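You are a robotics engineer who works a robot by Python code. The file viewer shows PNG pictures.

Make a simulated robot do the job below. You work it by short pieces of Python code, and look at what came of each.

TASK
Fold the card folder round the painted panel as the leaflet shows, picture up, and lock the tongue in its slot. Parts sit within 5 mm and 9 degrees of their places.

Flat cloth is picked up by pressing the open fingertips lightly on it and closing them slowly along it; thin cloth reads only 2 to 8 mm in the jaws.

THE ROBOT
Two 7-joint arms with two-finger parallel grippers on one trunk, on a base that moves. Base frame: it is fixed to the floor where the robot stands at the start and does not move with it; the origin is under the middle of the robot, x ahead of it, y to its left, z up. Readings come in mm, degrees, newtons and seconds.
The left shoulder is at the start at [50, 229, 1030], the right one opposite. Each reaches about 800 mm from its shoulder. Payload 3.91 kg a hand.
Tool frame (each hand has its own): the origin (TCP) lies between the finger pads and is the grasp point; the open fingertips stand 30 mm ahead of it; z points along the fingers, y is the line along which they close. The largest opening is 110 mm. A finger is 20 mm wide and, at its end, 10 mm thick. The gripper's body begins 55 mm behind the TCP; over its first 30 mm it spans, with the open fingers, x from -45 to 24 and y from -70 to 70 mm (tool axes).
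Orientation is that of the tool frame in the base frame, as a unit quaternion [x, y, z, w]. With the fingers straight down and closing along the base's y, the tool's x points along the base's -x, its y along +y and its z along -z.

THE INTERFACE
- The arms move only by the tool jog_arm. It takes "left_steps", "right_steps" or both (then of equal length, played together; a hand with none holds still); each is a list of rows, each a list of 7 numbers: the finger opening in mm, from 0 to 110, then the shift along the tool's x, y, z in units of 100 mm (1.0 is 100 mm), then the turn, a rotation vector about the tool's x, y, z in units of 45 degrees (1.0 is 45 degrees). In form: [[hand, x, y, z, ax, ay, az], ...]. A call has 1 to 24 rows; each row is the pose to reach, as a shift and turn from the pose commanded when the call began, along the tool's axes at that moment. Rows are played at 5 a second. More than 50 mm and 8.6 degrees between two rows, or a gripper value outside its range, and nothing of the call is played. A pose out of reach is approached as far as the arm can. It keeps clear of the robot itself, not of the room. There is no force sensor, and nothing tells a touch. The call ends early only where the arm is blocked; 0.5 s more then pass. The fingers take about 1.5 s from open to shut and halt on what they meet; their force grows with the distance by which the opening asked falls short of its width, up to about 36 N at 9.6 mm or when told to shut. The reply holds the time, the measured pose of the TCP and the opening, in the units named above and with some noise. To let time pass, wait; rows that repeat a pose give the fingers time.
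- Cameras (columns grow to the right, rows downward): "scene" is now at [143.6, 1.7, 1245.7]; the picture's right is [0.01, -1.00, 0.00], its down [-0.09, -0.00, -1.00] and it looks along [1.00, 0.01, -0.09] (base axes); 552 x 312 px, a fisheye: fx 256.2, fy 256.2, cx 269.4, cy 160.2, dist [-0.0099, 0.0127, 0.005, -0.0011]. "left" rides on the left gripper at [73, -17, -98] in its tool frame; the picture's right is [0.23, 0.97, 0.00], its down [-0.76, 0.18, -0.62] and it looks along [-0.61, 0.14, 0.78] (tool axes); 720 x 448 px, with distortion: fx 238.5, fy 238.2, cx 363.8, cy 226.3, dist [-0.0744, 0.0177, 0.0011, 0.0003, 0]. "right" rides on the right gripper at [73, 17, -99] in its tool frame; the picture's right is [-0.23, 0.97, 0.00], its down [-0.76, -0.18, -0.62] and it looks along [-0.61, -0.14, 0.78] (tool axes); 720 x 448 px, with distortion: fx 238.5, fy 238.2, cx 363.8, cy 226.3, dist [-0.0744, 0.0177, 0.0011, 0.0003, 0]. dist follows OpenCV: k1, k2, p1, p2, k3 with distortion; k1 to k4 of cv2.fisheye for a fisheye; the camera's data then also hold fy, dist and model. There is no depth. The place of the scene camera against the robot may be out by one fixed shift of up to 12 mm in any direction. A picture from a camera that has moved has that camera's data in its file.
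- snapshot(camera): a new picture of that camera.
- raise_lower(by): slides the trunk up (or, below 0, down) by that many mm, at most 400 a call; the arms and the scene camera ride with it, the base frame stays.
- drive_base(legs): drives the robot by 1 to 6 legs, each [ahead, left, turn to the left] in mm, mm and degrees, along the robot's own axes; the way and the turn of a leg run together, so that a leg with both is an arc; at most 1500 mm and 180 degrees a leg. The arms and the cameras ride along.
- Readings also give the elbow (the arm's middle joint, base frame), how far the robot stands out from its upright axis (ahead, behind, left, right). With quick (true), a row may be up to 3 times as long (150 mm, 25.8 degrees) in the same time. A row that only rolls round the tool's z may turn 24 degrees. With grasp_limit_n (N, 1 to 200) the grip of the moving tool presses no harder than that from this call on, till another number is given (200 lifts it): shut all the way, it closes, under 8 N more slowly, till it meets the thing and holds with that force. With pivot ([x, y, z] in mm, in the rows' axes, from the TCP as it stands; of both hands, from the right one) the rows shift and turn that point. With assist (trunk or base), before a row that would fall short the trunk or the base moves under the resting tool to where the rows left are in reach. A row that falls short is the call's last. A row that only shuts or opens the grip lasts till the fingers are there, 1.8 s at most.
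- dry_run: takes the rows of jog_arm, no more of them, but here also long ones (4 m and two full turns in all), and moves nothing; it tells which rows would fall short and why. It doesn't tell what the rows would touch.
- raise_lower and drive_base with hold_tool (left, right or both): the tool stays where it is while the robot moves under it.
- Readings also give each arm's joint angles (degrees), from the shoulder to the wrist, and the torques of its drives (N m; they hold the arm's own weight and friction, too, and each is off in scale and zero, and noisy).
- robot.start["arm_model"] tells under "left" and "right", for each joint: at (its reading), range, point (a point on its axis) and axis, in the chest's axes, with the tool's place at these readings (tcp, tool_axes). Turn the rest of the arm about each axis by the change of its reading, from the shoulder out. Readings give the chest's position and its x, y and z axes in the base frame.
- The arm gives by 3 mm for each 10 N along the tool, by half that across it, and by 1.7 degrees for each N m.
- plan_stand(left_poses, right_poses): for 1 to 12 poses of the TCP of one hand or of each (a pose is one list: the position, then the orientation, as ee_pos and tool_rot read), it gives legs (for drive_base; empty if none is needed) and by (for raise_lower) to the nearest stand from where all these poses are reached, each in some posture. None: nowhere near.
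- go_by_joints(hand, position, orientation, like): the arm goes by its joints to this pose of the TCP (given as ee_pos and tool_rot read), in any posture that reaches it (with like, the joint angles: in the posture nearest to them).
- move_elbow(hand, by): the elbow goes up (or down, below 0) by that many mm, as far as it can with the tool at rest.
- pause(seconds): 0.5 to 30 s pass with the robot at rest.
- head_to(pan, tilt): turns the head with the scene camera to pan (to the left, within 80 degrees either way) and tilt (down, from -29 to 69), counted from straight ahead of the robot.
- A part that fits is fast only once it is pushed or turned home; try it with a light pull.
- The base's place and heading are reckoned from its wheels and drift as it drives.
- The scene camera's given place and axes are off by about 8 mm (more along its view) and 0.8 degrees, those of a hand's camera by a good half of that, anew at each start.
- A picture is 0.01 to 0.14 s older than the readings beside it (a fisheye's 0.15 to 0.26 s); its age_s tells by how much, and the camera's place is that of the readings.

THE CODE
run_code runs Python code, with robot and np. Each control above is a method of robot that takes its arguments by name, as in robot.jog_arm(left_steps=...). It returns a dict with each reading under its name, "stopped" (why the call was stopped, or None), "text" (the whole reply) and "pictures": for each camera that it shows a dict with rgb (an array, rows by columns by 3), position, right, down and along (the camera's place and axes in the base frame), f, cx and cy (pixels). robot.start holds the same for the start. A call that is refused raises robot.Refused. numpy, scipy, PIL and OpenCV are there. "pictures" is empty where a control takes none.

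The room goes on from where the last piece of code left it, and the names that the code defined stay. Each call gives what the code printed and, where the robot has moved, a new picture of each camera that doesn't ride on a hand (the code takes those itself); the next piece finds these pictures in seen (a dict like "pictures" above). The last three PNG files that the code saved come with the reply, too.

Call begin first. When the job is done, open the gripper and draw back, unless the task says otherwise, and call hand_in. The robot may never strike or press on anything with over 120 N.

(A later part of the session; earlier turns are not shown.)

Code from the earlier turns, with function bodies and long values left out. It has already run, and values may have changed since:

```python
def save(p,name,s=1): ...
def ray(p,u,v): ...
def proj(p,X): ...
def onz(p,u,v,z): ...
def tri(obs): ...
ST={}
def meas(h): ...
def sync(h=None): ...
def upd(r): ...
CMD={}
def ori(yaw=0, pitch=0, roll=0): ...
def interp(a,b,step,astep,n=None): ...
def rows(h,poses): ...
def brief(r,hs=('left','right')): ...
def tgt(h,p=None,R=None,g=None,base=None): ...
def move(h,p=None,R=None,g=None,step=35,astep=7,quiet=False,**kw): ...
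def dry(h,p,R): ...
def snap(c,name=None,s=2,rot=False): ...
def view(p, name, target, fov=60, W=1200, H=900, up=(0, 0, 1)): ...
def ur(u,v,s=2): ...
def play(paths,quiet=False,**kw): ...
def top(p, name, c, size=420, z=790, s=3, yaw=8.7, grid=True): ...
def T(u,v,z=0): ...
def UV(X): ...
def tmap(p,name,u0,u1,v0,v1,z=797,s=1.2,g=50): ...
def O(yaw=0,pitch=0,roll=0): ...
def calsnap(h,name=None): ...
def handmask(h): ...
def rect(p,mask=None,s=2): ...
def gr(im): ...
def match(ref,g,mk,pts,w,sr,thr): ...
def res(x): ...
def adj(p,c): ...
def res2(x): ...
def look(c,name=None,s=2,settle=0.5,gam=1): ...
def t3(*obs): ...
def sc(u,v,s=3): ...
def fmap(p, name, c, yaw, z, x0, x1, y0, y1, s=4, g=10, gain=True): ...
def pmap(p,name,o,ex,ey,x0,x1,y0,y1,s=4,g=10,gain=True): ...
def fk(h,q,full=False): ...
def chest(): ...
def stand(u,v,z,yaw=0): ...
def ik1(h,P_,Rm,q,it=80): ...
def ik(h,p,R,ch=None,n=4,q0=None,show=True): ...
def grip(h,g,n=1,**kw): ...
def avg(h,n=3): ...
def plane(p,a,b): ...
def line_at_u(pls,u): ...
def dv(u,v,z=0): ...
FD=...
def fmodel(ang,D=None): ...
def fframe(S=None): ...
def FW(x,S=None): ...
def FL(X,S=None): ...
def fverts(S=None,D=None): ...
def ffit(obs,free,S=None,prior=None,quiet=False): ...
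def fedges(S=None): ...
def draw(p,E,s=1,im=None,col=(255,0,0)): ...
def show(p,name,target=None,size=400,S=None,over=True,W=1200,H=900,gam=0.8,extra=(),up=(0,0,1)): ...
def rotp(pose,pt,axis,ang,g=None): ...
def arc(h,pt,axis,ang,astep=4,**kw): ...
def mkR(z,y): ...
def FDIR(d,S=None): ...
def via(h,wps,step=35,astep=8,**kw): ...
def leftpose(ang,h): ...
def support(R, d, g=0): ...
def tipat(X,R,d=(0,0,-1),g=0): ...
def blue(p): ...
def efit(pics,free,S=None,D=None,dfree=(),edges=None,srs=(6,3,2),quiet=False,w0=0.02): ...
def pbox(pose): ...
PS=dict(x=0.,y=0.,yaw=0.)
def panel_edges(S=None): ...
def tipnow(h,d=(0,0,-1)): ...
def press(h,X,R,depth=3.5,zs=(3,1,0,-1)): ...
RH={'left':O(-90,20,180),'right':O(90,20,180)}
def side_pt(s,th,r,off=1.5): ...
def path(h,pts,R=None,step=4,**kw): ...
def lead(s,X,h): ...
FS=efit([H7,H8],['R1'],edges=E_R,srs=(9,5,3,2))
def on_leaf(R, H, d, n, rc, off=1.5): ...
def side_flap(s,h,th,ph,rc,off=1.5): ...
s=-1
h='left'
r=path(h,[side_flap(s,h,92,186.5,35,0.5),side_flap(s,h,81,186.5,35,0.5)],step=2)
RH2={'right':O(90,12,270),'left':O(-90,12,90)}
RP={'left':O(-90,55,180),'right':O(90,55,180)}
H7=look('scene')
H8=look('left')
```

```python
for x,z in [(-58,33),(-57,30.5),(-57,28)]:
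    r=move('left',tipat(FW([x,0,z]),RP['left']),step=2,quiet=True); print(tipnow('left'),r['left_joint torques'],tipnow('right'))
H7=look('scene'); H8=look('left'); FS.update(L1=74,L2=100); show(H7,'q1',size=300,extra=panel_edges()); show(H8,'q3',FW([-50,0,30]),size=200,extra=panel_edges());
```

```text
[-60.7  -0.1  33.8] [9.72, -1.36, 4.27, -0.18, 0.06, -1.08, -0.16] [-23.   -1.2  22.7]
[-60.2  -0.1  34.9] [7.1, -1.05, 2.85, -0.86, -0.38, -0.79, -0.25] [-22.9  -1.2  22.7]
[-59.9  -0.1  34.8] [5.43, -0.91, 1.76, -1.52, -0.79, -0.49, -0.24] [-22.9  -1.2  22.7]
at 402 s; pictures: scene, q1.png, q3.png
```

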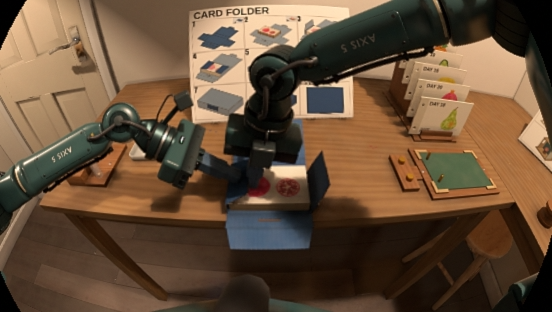

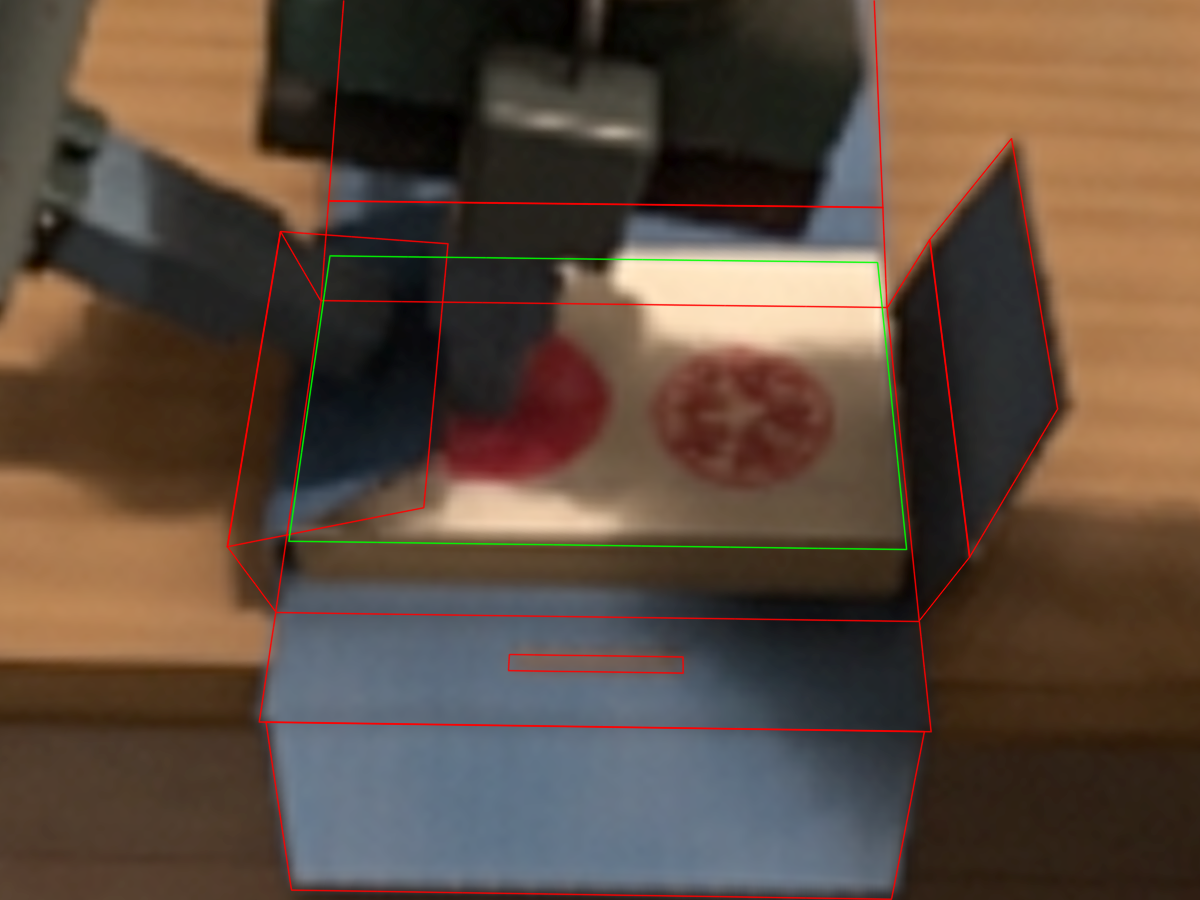

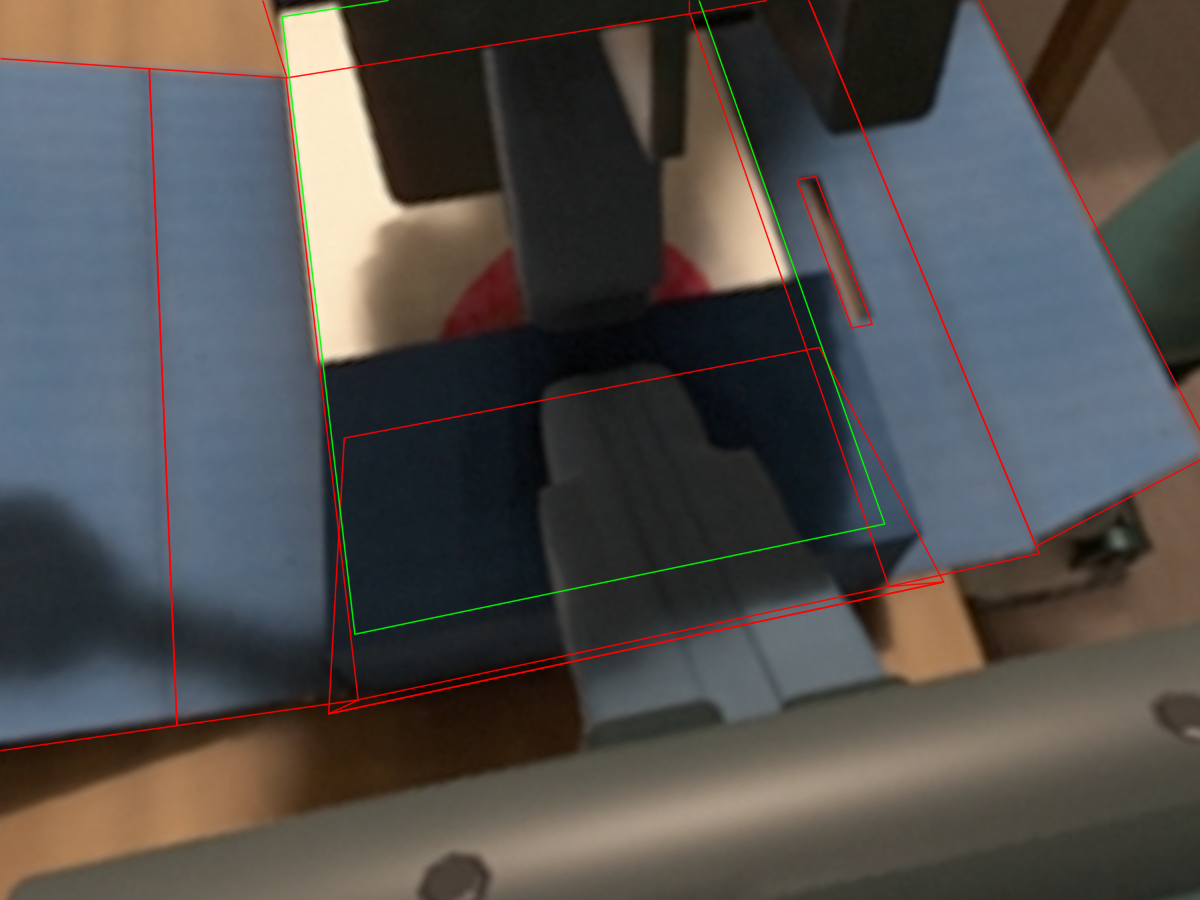

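```python
path('left',[tipat(FW([-62,0,38]),RP['left']),tipat(FW([-72,0,46]),RP['left'])],step=3,quiet=True)
move('right',tipat(FW([-23,0,26]),RH2['right']),step=3,quiet=True)
move('right',tipat(FW([-3,0,26]),RH2['right']),step=6,quiet=True)
press('right',[-3,0,22.5],RH2['right'],zs=(1,),depth=2.5)
path(h,[side_flap(s,h,th,ph,rc) for th,ph,rc in [(95,140,27),(100,152,29),(102,163,30),(102,172,30)]],step=3,quiet=True)
H7=look('scene'); H8=look('left'); FS.update(L1=102,L2=70); show(H7,'q1',size=300,extra=panel_edges()); show(H8,'q3',FW([-50,0,30]),size=200,extra=panel_edges());
print(tipnow('right'),tipnow('left'),ST['r']['left_joint torques'])
```

```text
1 [-3.3 -1.  22.7] [11.31, 1.41, 5.54, -2.53, -0.03, -0.28, -0.04]
   -2.5 [-3.3 -1.1 22.3] [9.49, 0.25, 4.21, -1.92, -0.09, -0.32, -0.05]
[-3.3 -1.1 22.3] [-47.6   0.   30.6] [10.83, 1.13, 5.62, -0.06, 0.51, -0.73, -0.13]
at 411 s; pictures: scene, q1.png, q3.png
```

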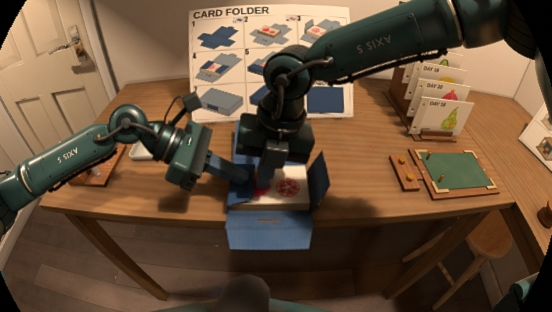

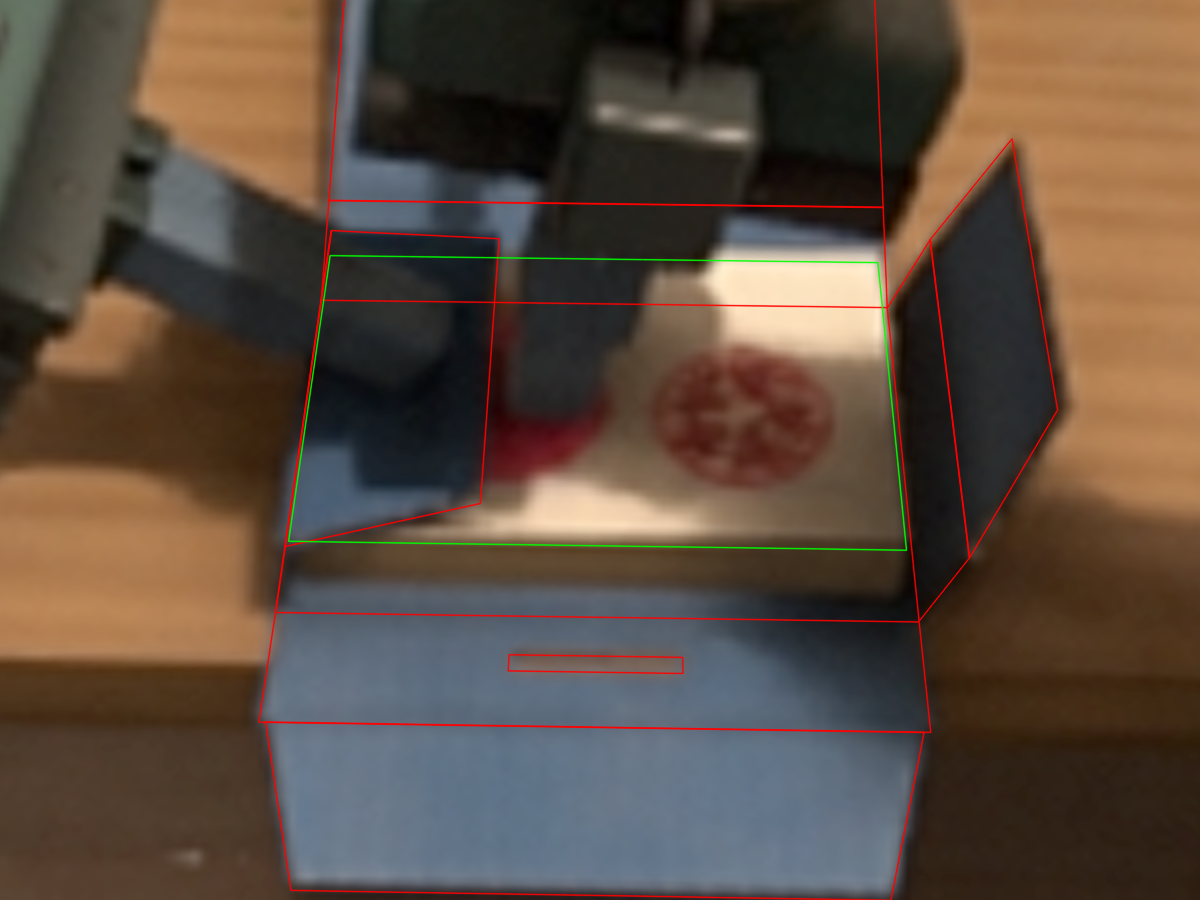

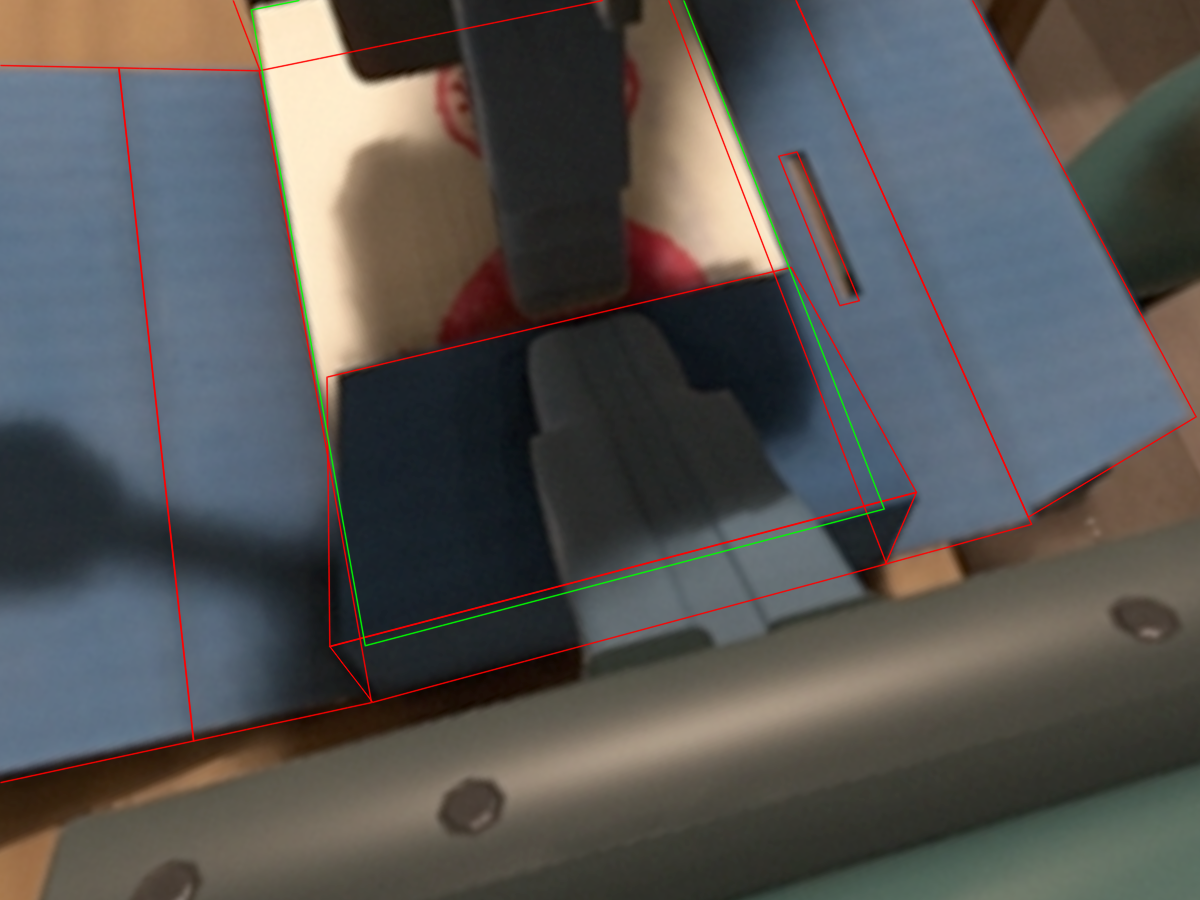

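```python
r=path('left',[tipat(FW([-52,0,29.5]),RP['left']),tipat(FW([-58,0,29]),RP['left'])],step=1.5,quiet=True); print(tipnow('left'),r['left_joint torques'])
H7=look('scene'); H8=look('left'); FS.update(L1=80,L2=96); show(H7,'q1',size=300,extra=panel_edges()); show(H8,'q3',FW([-50,0,30]),size=200,extra=panel_edges());
```

```text
[-57.8   1.1  27.8] [10.5, 1.45, 5.58, 0.1, 0.59, -0.62, -0.23]
at 414 s; pictures: scene, q1.png, q3.png
```

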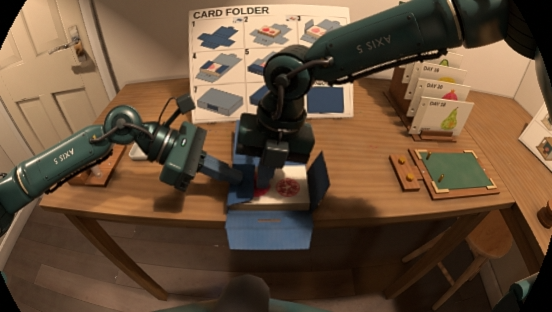

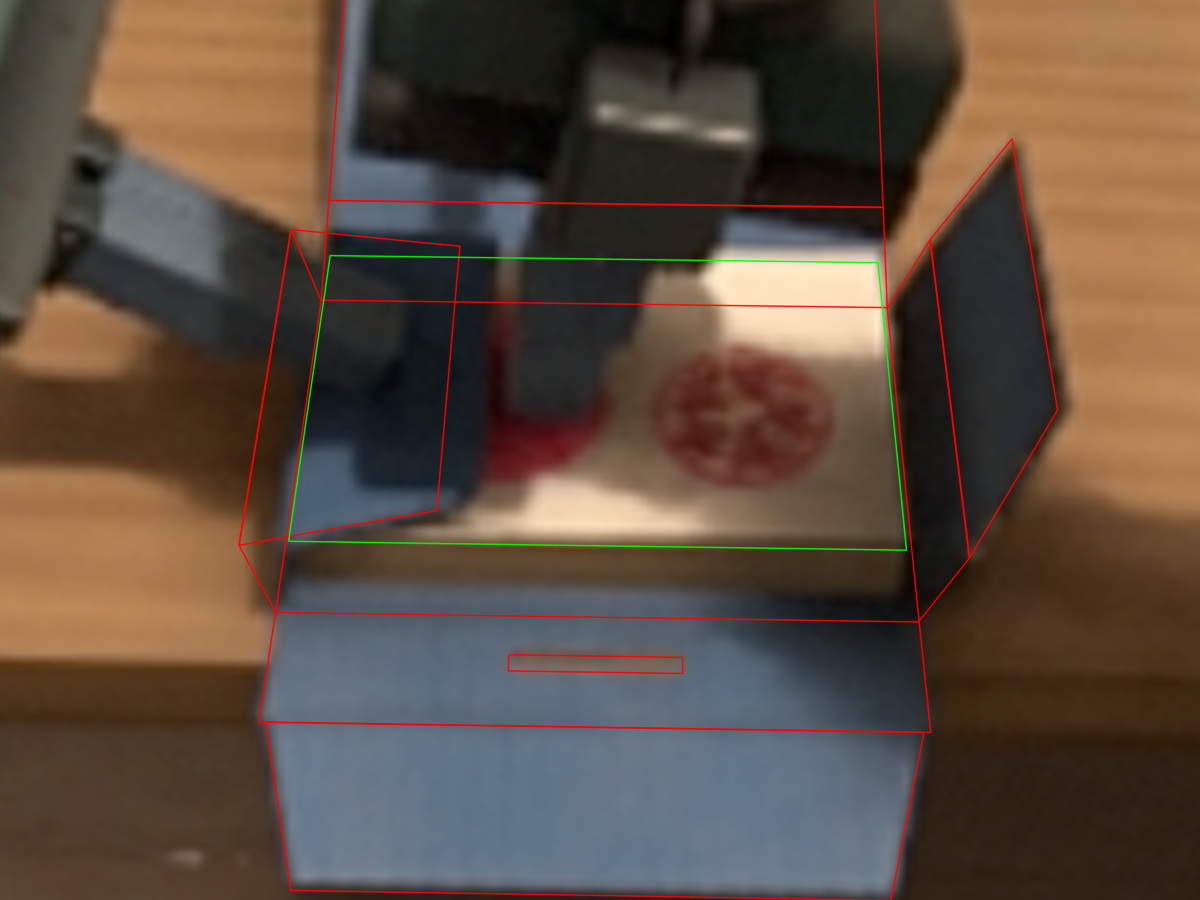

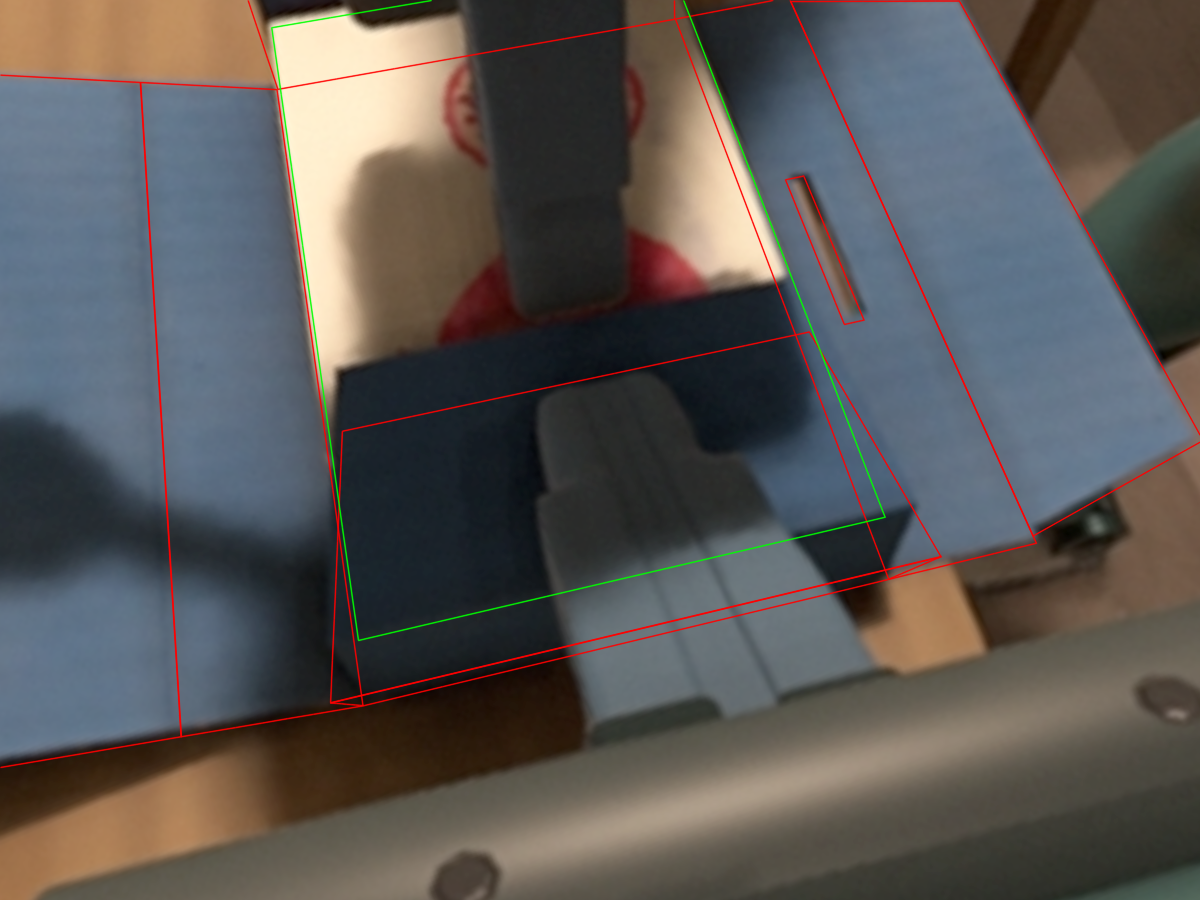

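```python
move('right',tipat(FW([-3,0,23.3]),RH2['right']),step=3,quiet=True); print(tipnow('right'))
for x in (-8,-12,-16,-19):
    r=move('right',tipat(FW([x,0,23.3]),RH2['right']),step=1.5,quiet=True); print(tipnow('right'),r['right_joint torques'],tipnow('left'))
H7=look('scene'); H8=look('left'); FS.update(L1=78,L2=98); show(H7,'q1',size=300,extra=panel_edges()); show(H8,'q3',FW([-50,0,30]),size=200,extra=panel_edges());
```

```text
[-3.4 -1.  22.4]
[-7.3 -1.5 24. ] [11.22, 1.41, 5.65, -2.77, 0.02, -0.2, -0.04] [-57.8   1.3  27.6]
[-11.   -0.6  22.6] [11.52, 1.35, 6.11, -2.69, 0.17, -0.42, -0.05] [-57.9   1.3  28.1]
[-17.   -2.3  22.6] [11.3, 1.42, 6.32, -2.74, 0.15, -0.44, -0.04] [-58.    1.4  28.3]
[-18.9  -0.6  22.3] [11.44, 1.44, 6.49, -2.78, 0.13, -0.51, -0.04] [-58.6   1.2  29.7]
at 419 s; pictures: scene, q1.png, q3.png
```

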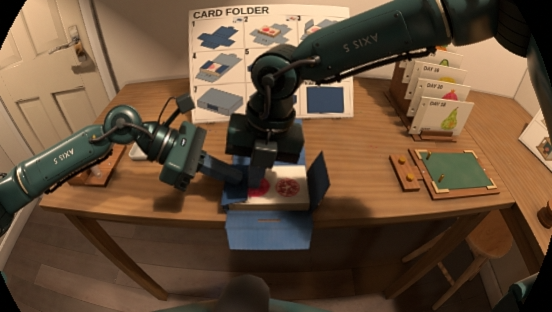

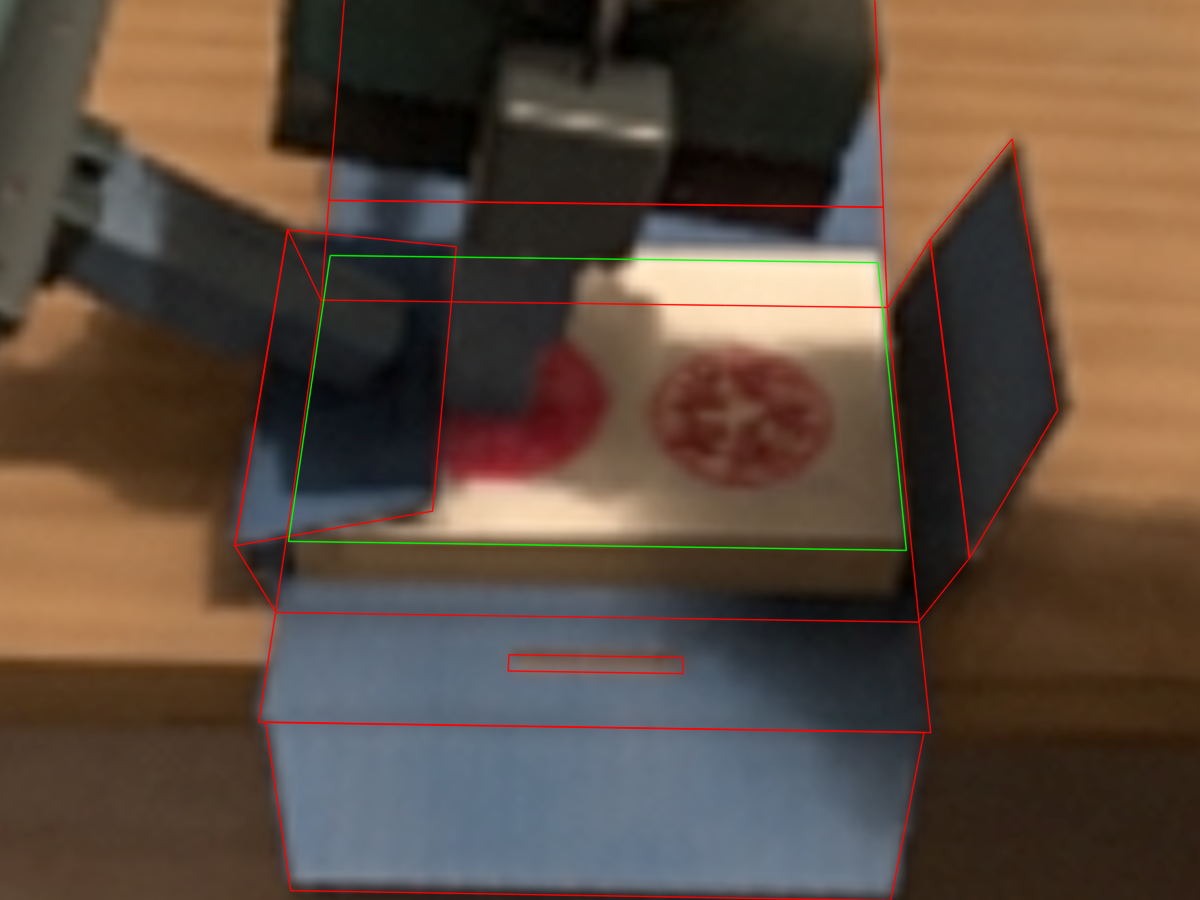

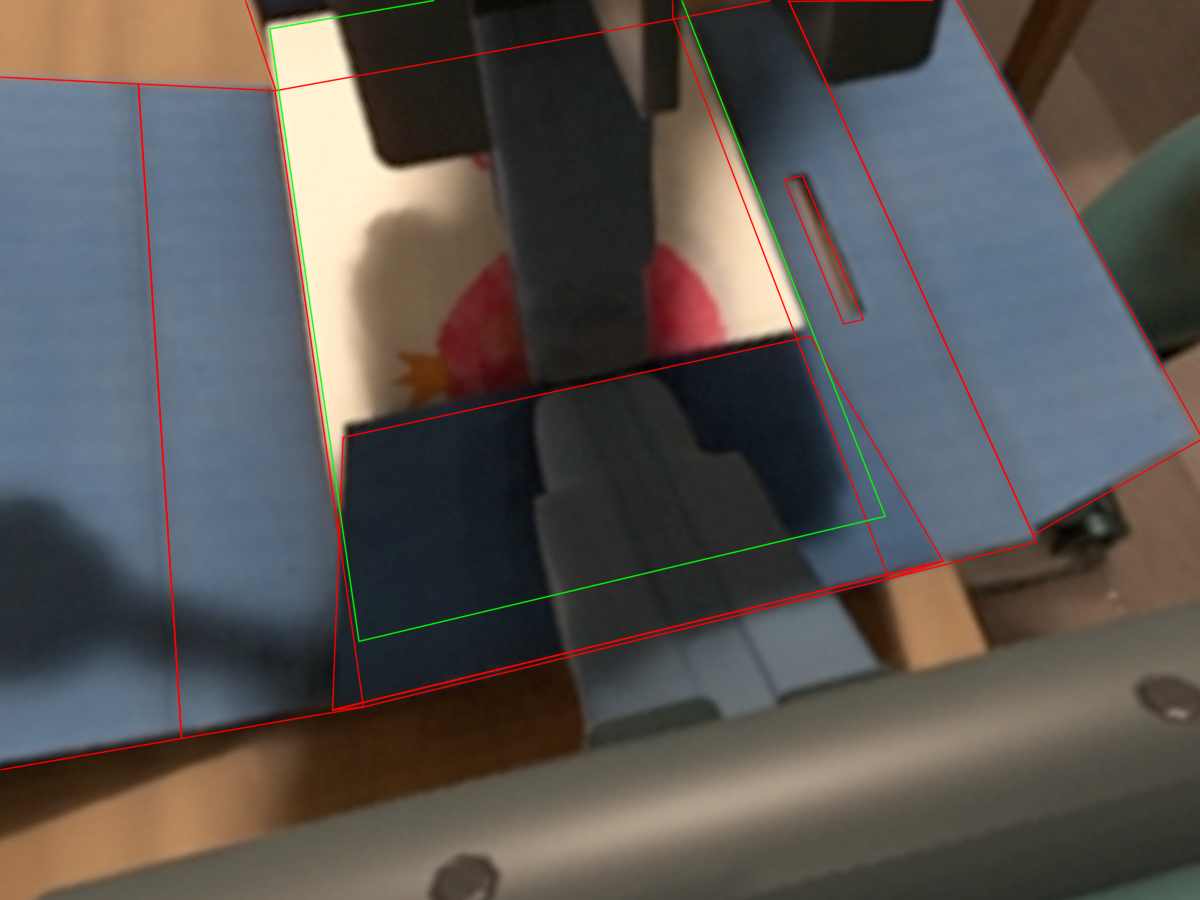

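```python
move('right',tipat(FW([-23.5,0,23.3]),RH2['right']),step=1.5,quiet=True); print(tipnow('right'),tipnow('left'))
H7=look('scene',settle=2); FS.update(L1=70,L2=104); show(H7,'q1',size=300,extra=panel_edges())
move('right',tipat(FW([-2,0,24]),RH2['right']),step=4,quiet=True)
path(h,[side_flap(s,h,th,ph,rc) for th,ph,rc in [(90,165,28),(82,150,27),(75,135,26)]],step=4,quiet=True)
move('left',CMD['left'][0]+FDIR([-50,0,40]),step=15,quiet=True)
move('right',tipat(FW([10,0,90]),RH2['right']),step=15,quiet=True)
move('right',tipat(FW([110,0,110]),RH['right']),RH['right'],quiet=True)
H7=look('scene'); FS.update(L1=74,L2=75); q2=show(H7,'q2',size=300,extra=panel_edges())
H8=look('right'); q3=show(H8,'q3',FW([0,0,30]),size=260,extra=panel_edges());
```

```text
[-24.   -1.7  22.4] [-58.6   1.2  29.6]
at 433 s; pictures: scene, q1.png, q2.png, q3.png
```

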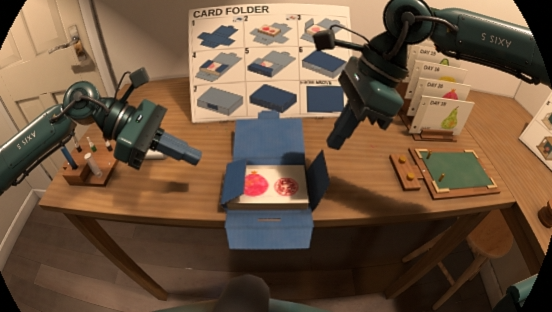

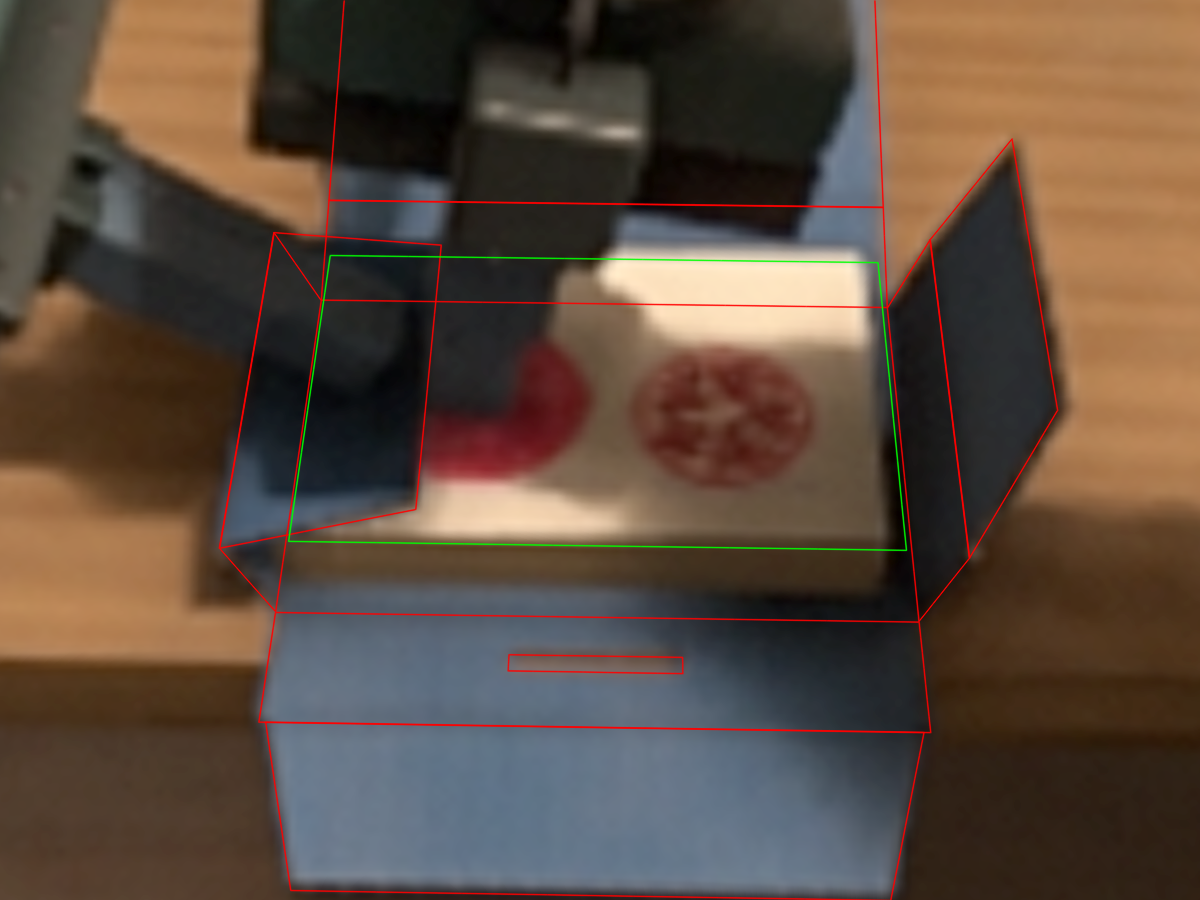

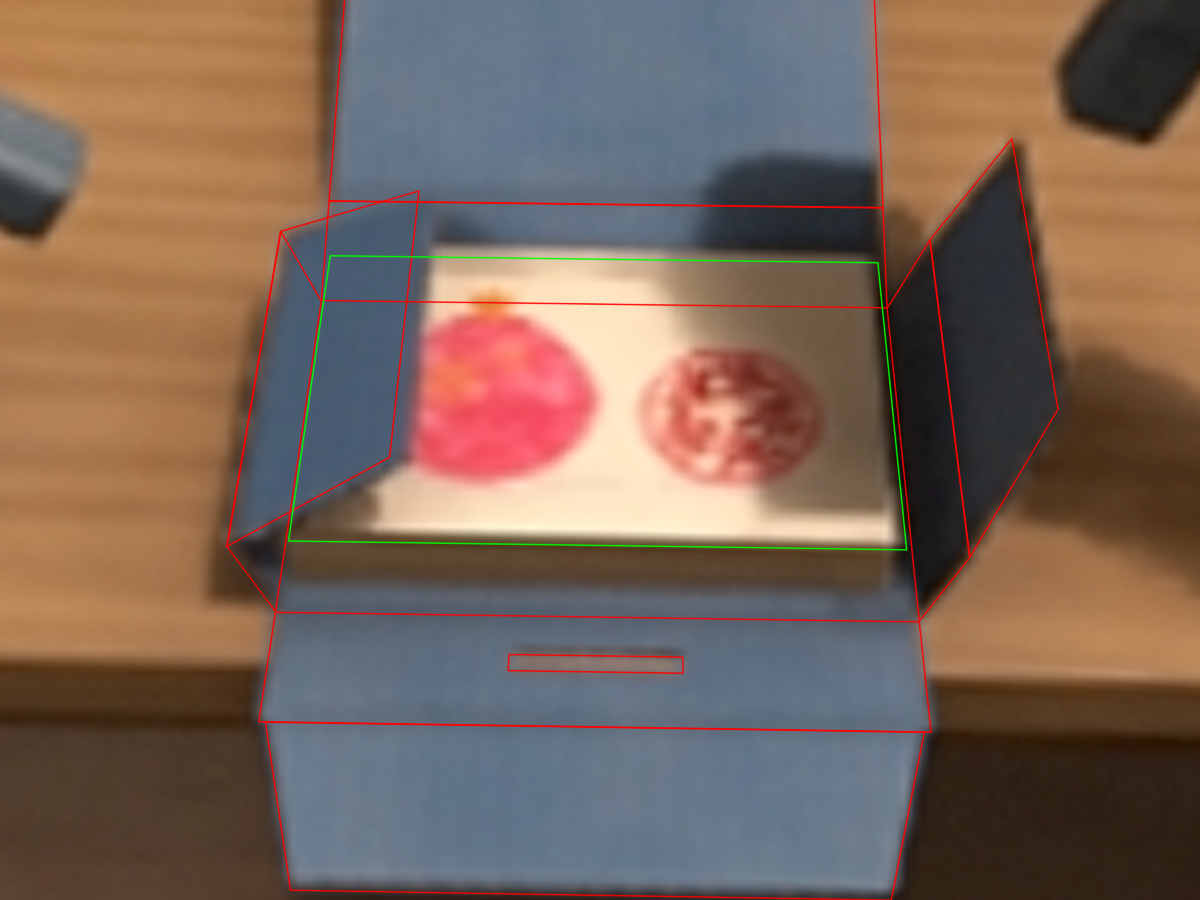

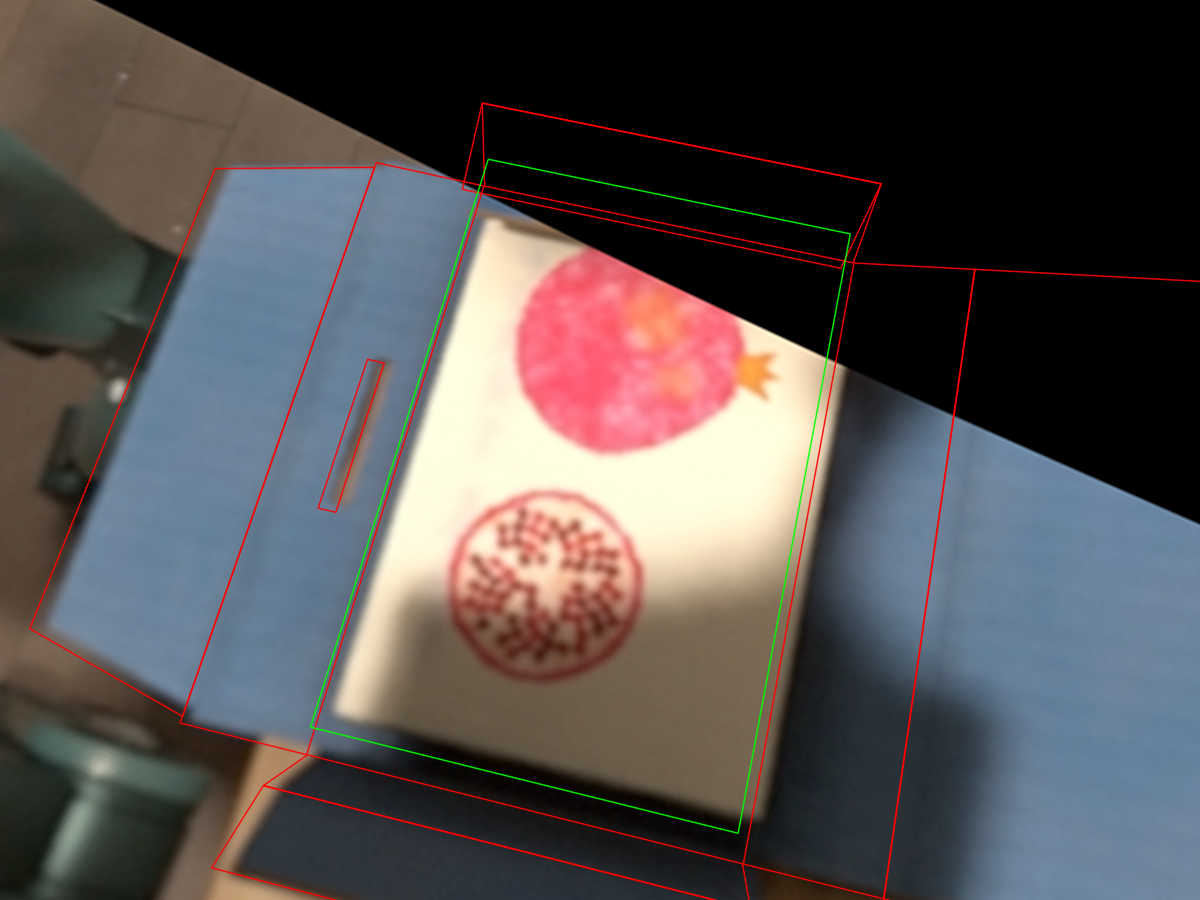

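```python
FS.update(L1=78,L2=76,u=52.3); PS.update(x=-2.3,y=1)
move('left',tipat(FW([-90,0,100]),RH['left']),RH['left'],quiet=True)
move('right',tipat(FW([150,0,80]),RP['right']),RP['right'],quiet=True)
move('left',tipat(FW([0,0,90]),RH2['left']),RH2['left'],astep=8,quiet=True)
move('left',tipat(FW([1,0,30]),RH2['left']),step=12,quiet=True)
press('left',[1,0,22.3],RH2['left'],zs=(2,0),depth=3)
s=1;h='right'
move('right',side_flap(s,h,62,62,26),step=12,quiet=True)
path(h,[side_flap(s,h,th,ph,rc) for th,ph,rc in [(72,74,26),(82,88,26),(92,100,26),(103,112,26),(105,125,26),(105,138,27),(105,150,28),(105,162,29),(105,173,29)]],step=3.5)
H7=look('scene'); H8=look('right'); FS.update(R1=105,R2=68); show(H7,'q1',size=300,extra=panel_edges()); show(H8,'q3',FW([50,0,30]),size=200,extra=panel_edges());
print(tipnow('right'),tipnow('left'))
```

```text
2 [ 1.4  0.7 23.3] [13.11, -1.24, 5.78, -1.75, 0.06, -0.49, -0.17]
   0 [ 1.4  0.7 22.9] [11.43, -0.72, 5.03, -1.5, 0.06, -0.55, -0.2]
   -3 [ 1.4  0.7 22.8] [10.13, -0.69, 3.67, -1.82, -0.05, -0.51, -0.22]
right pos [680.1  11.2 857. ] err [-0.9 -0.7  0.1] rot err [-0.2  0.1  0.4] w 0.1 q [93.7, 52.2, -107.9, 110.7, -44.5, 35.2, -62.5]
[47.4 -1.1 30.2] [ 1.4  0.7 22.8]
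at 450 s; pictures: scene, q1.png, q3.png
```

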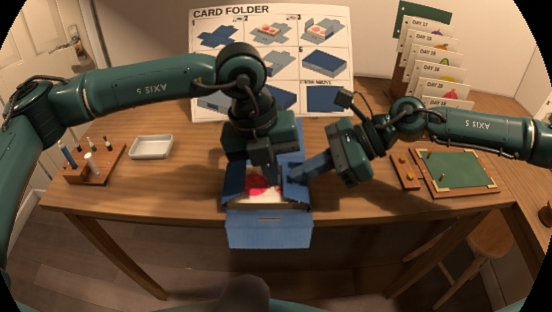

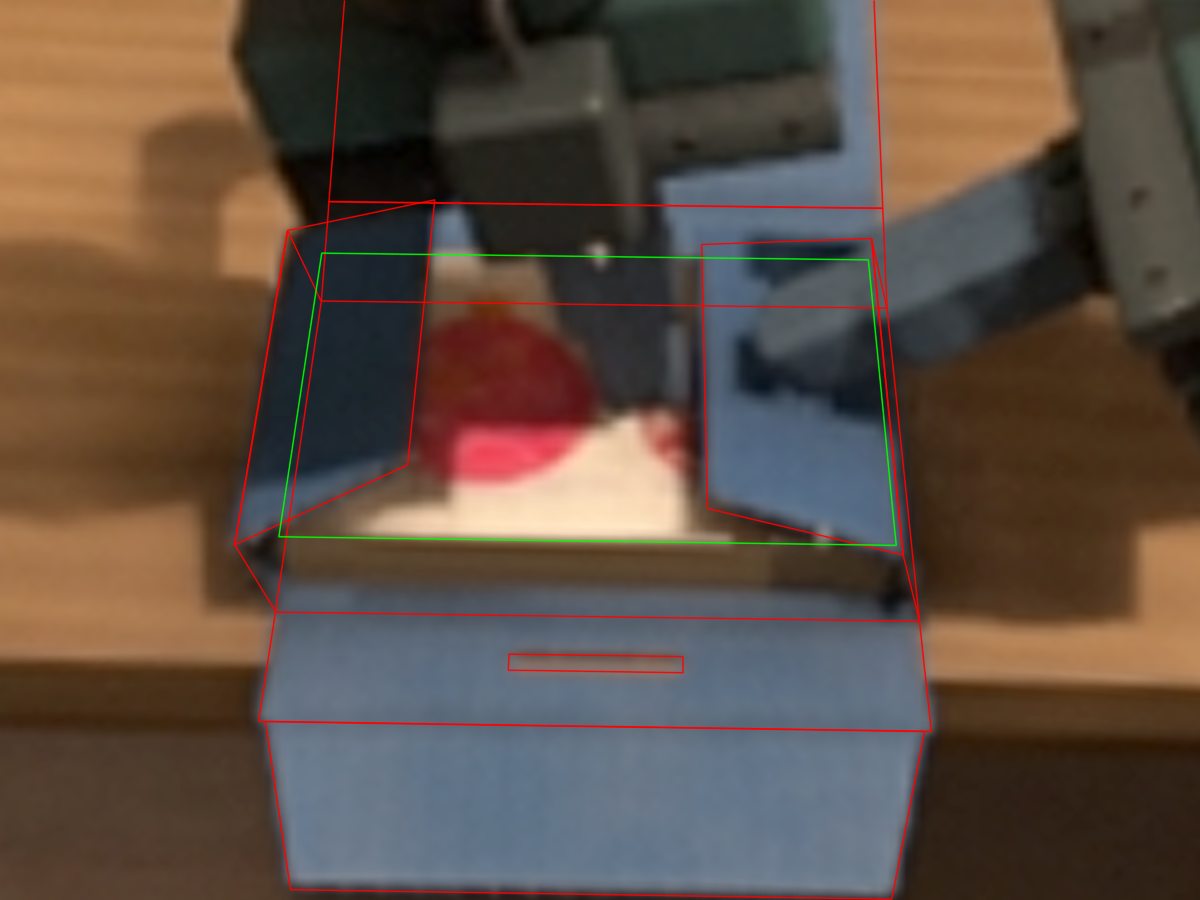

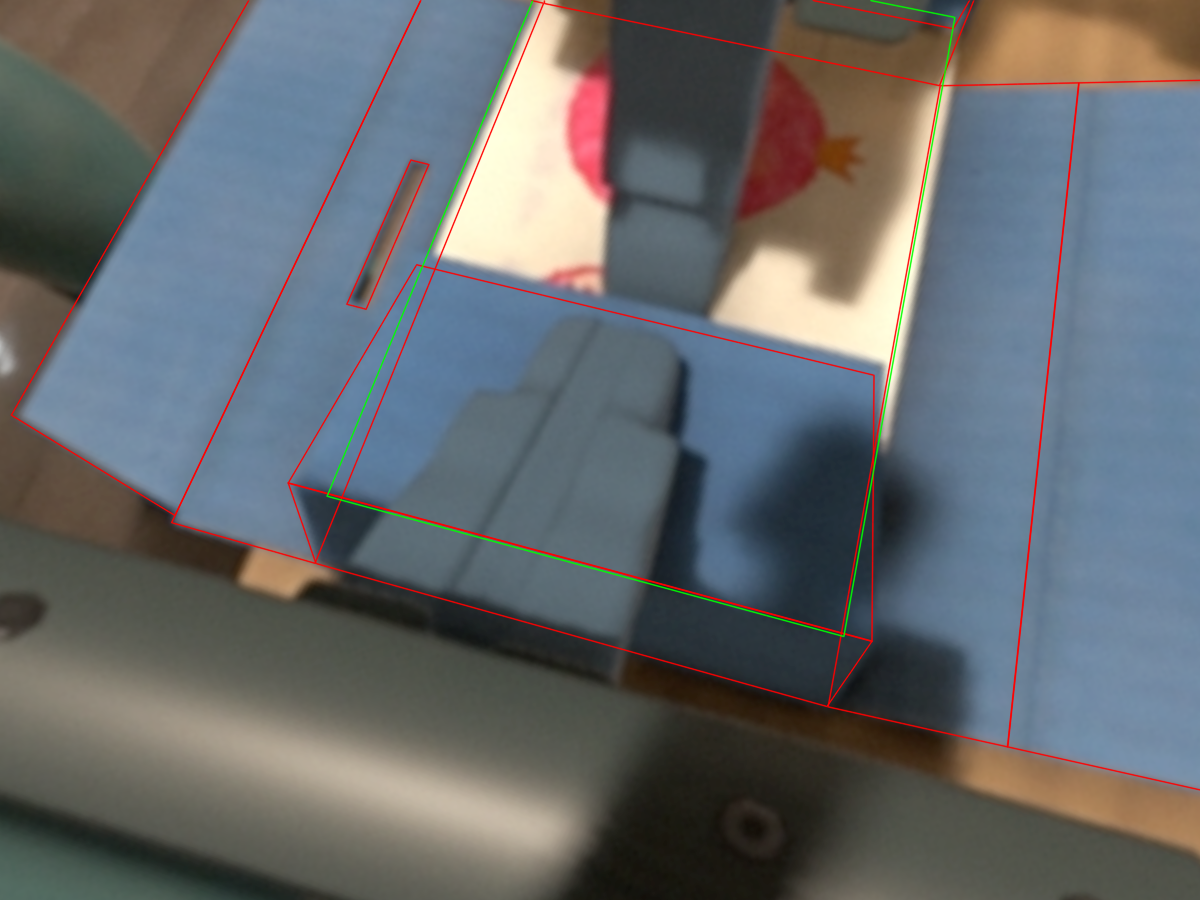

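```python
path('right',[tipat(FW([52,0,29.5]),RP['right']),tipat(FW([57,0,28.5]),RP['right'])],step=1.5,quiet=True)
move('left',tipat(FW([1,0,25]),RH2['left']),step=3,quiet=True); print(tipnow('left'))
for x in (8,14,19,23.5):
    r=move('left',tipat(FW([x,0,24.6]),RH2['left']),step=1.5,quiet=True); print(tipnow('left'),r['left_joint torques'],tipnow('right'))
H7=look('scene',settle=2); FS.update(R1=70,R2=104); show(H7,'q1',size=300,extra=panel_edges())
move('left',tipat(FW([1,0,26]),RH2['left']),step=4,quiet=True)
path(h,[side_flap(s,h,th,ph,rc) for th,ph,rc in [(90,165,28),(82,150,27),(75,135,26)]],step=4,quiet=True)
move('right',CMD['right'][0]+FDIR([50,0,40]),step=15,quiet=True)
move('left',tipat(FW([1,0,90]),RH2['left']),step=15,quiet=True)
H8=look('left')
move('left',tipat(FW([-130,0,110]),RH2['left']),quiet=True)
H7=look('scene'); FS.update(R1=78,R2=76); q2=show(H7,'q2',size=300,extra=panel_edges())
q3=show(H8,'q3',FW([0,0,30]),size=260,extra=panel_edges());
```

```text
[ 1.  -0.3 24.3]
[ 7.8  2.3 24. ] [14.05, -1.29, 6.34, -1.36, 0.25, -0.58, -0.1] [57.   0.2 27.4]
[11.7  1.2 24.3] [13.34, -3.84, 6.64, -1.59, 0.39, -1.52, -0.06] [58.4 -1.4 29.7]
[15.4  1.7 24.5] [13.38, -4.09, 7.44, -1.53, 0.39, -1.97, -0.03] [60.4 -0.  30.4]
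[20.8  1.3 23.8] [13.85, -4.09, 7.93, -1.06, 0.46, -2.06, -0.06] [60.8  0.2 30.9]
at 467 s; pictures: scene, q1.png, q2.png, q3.png
```

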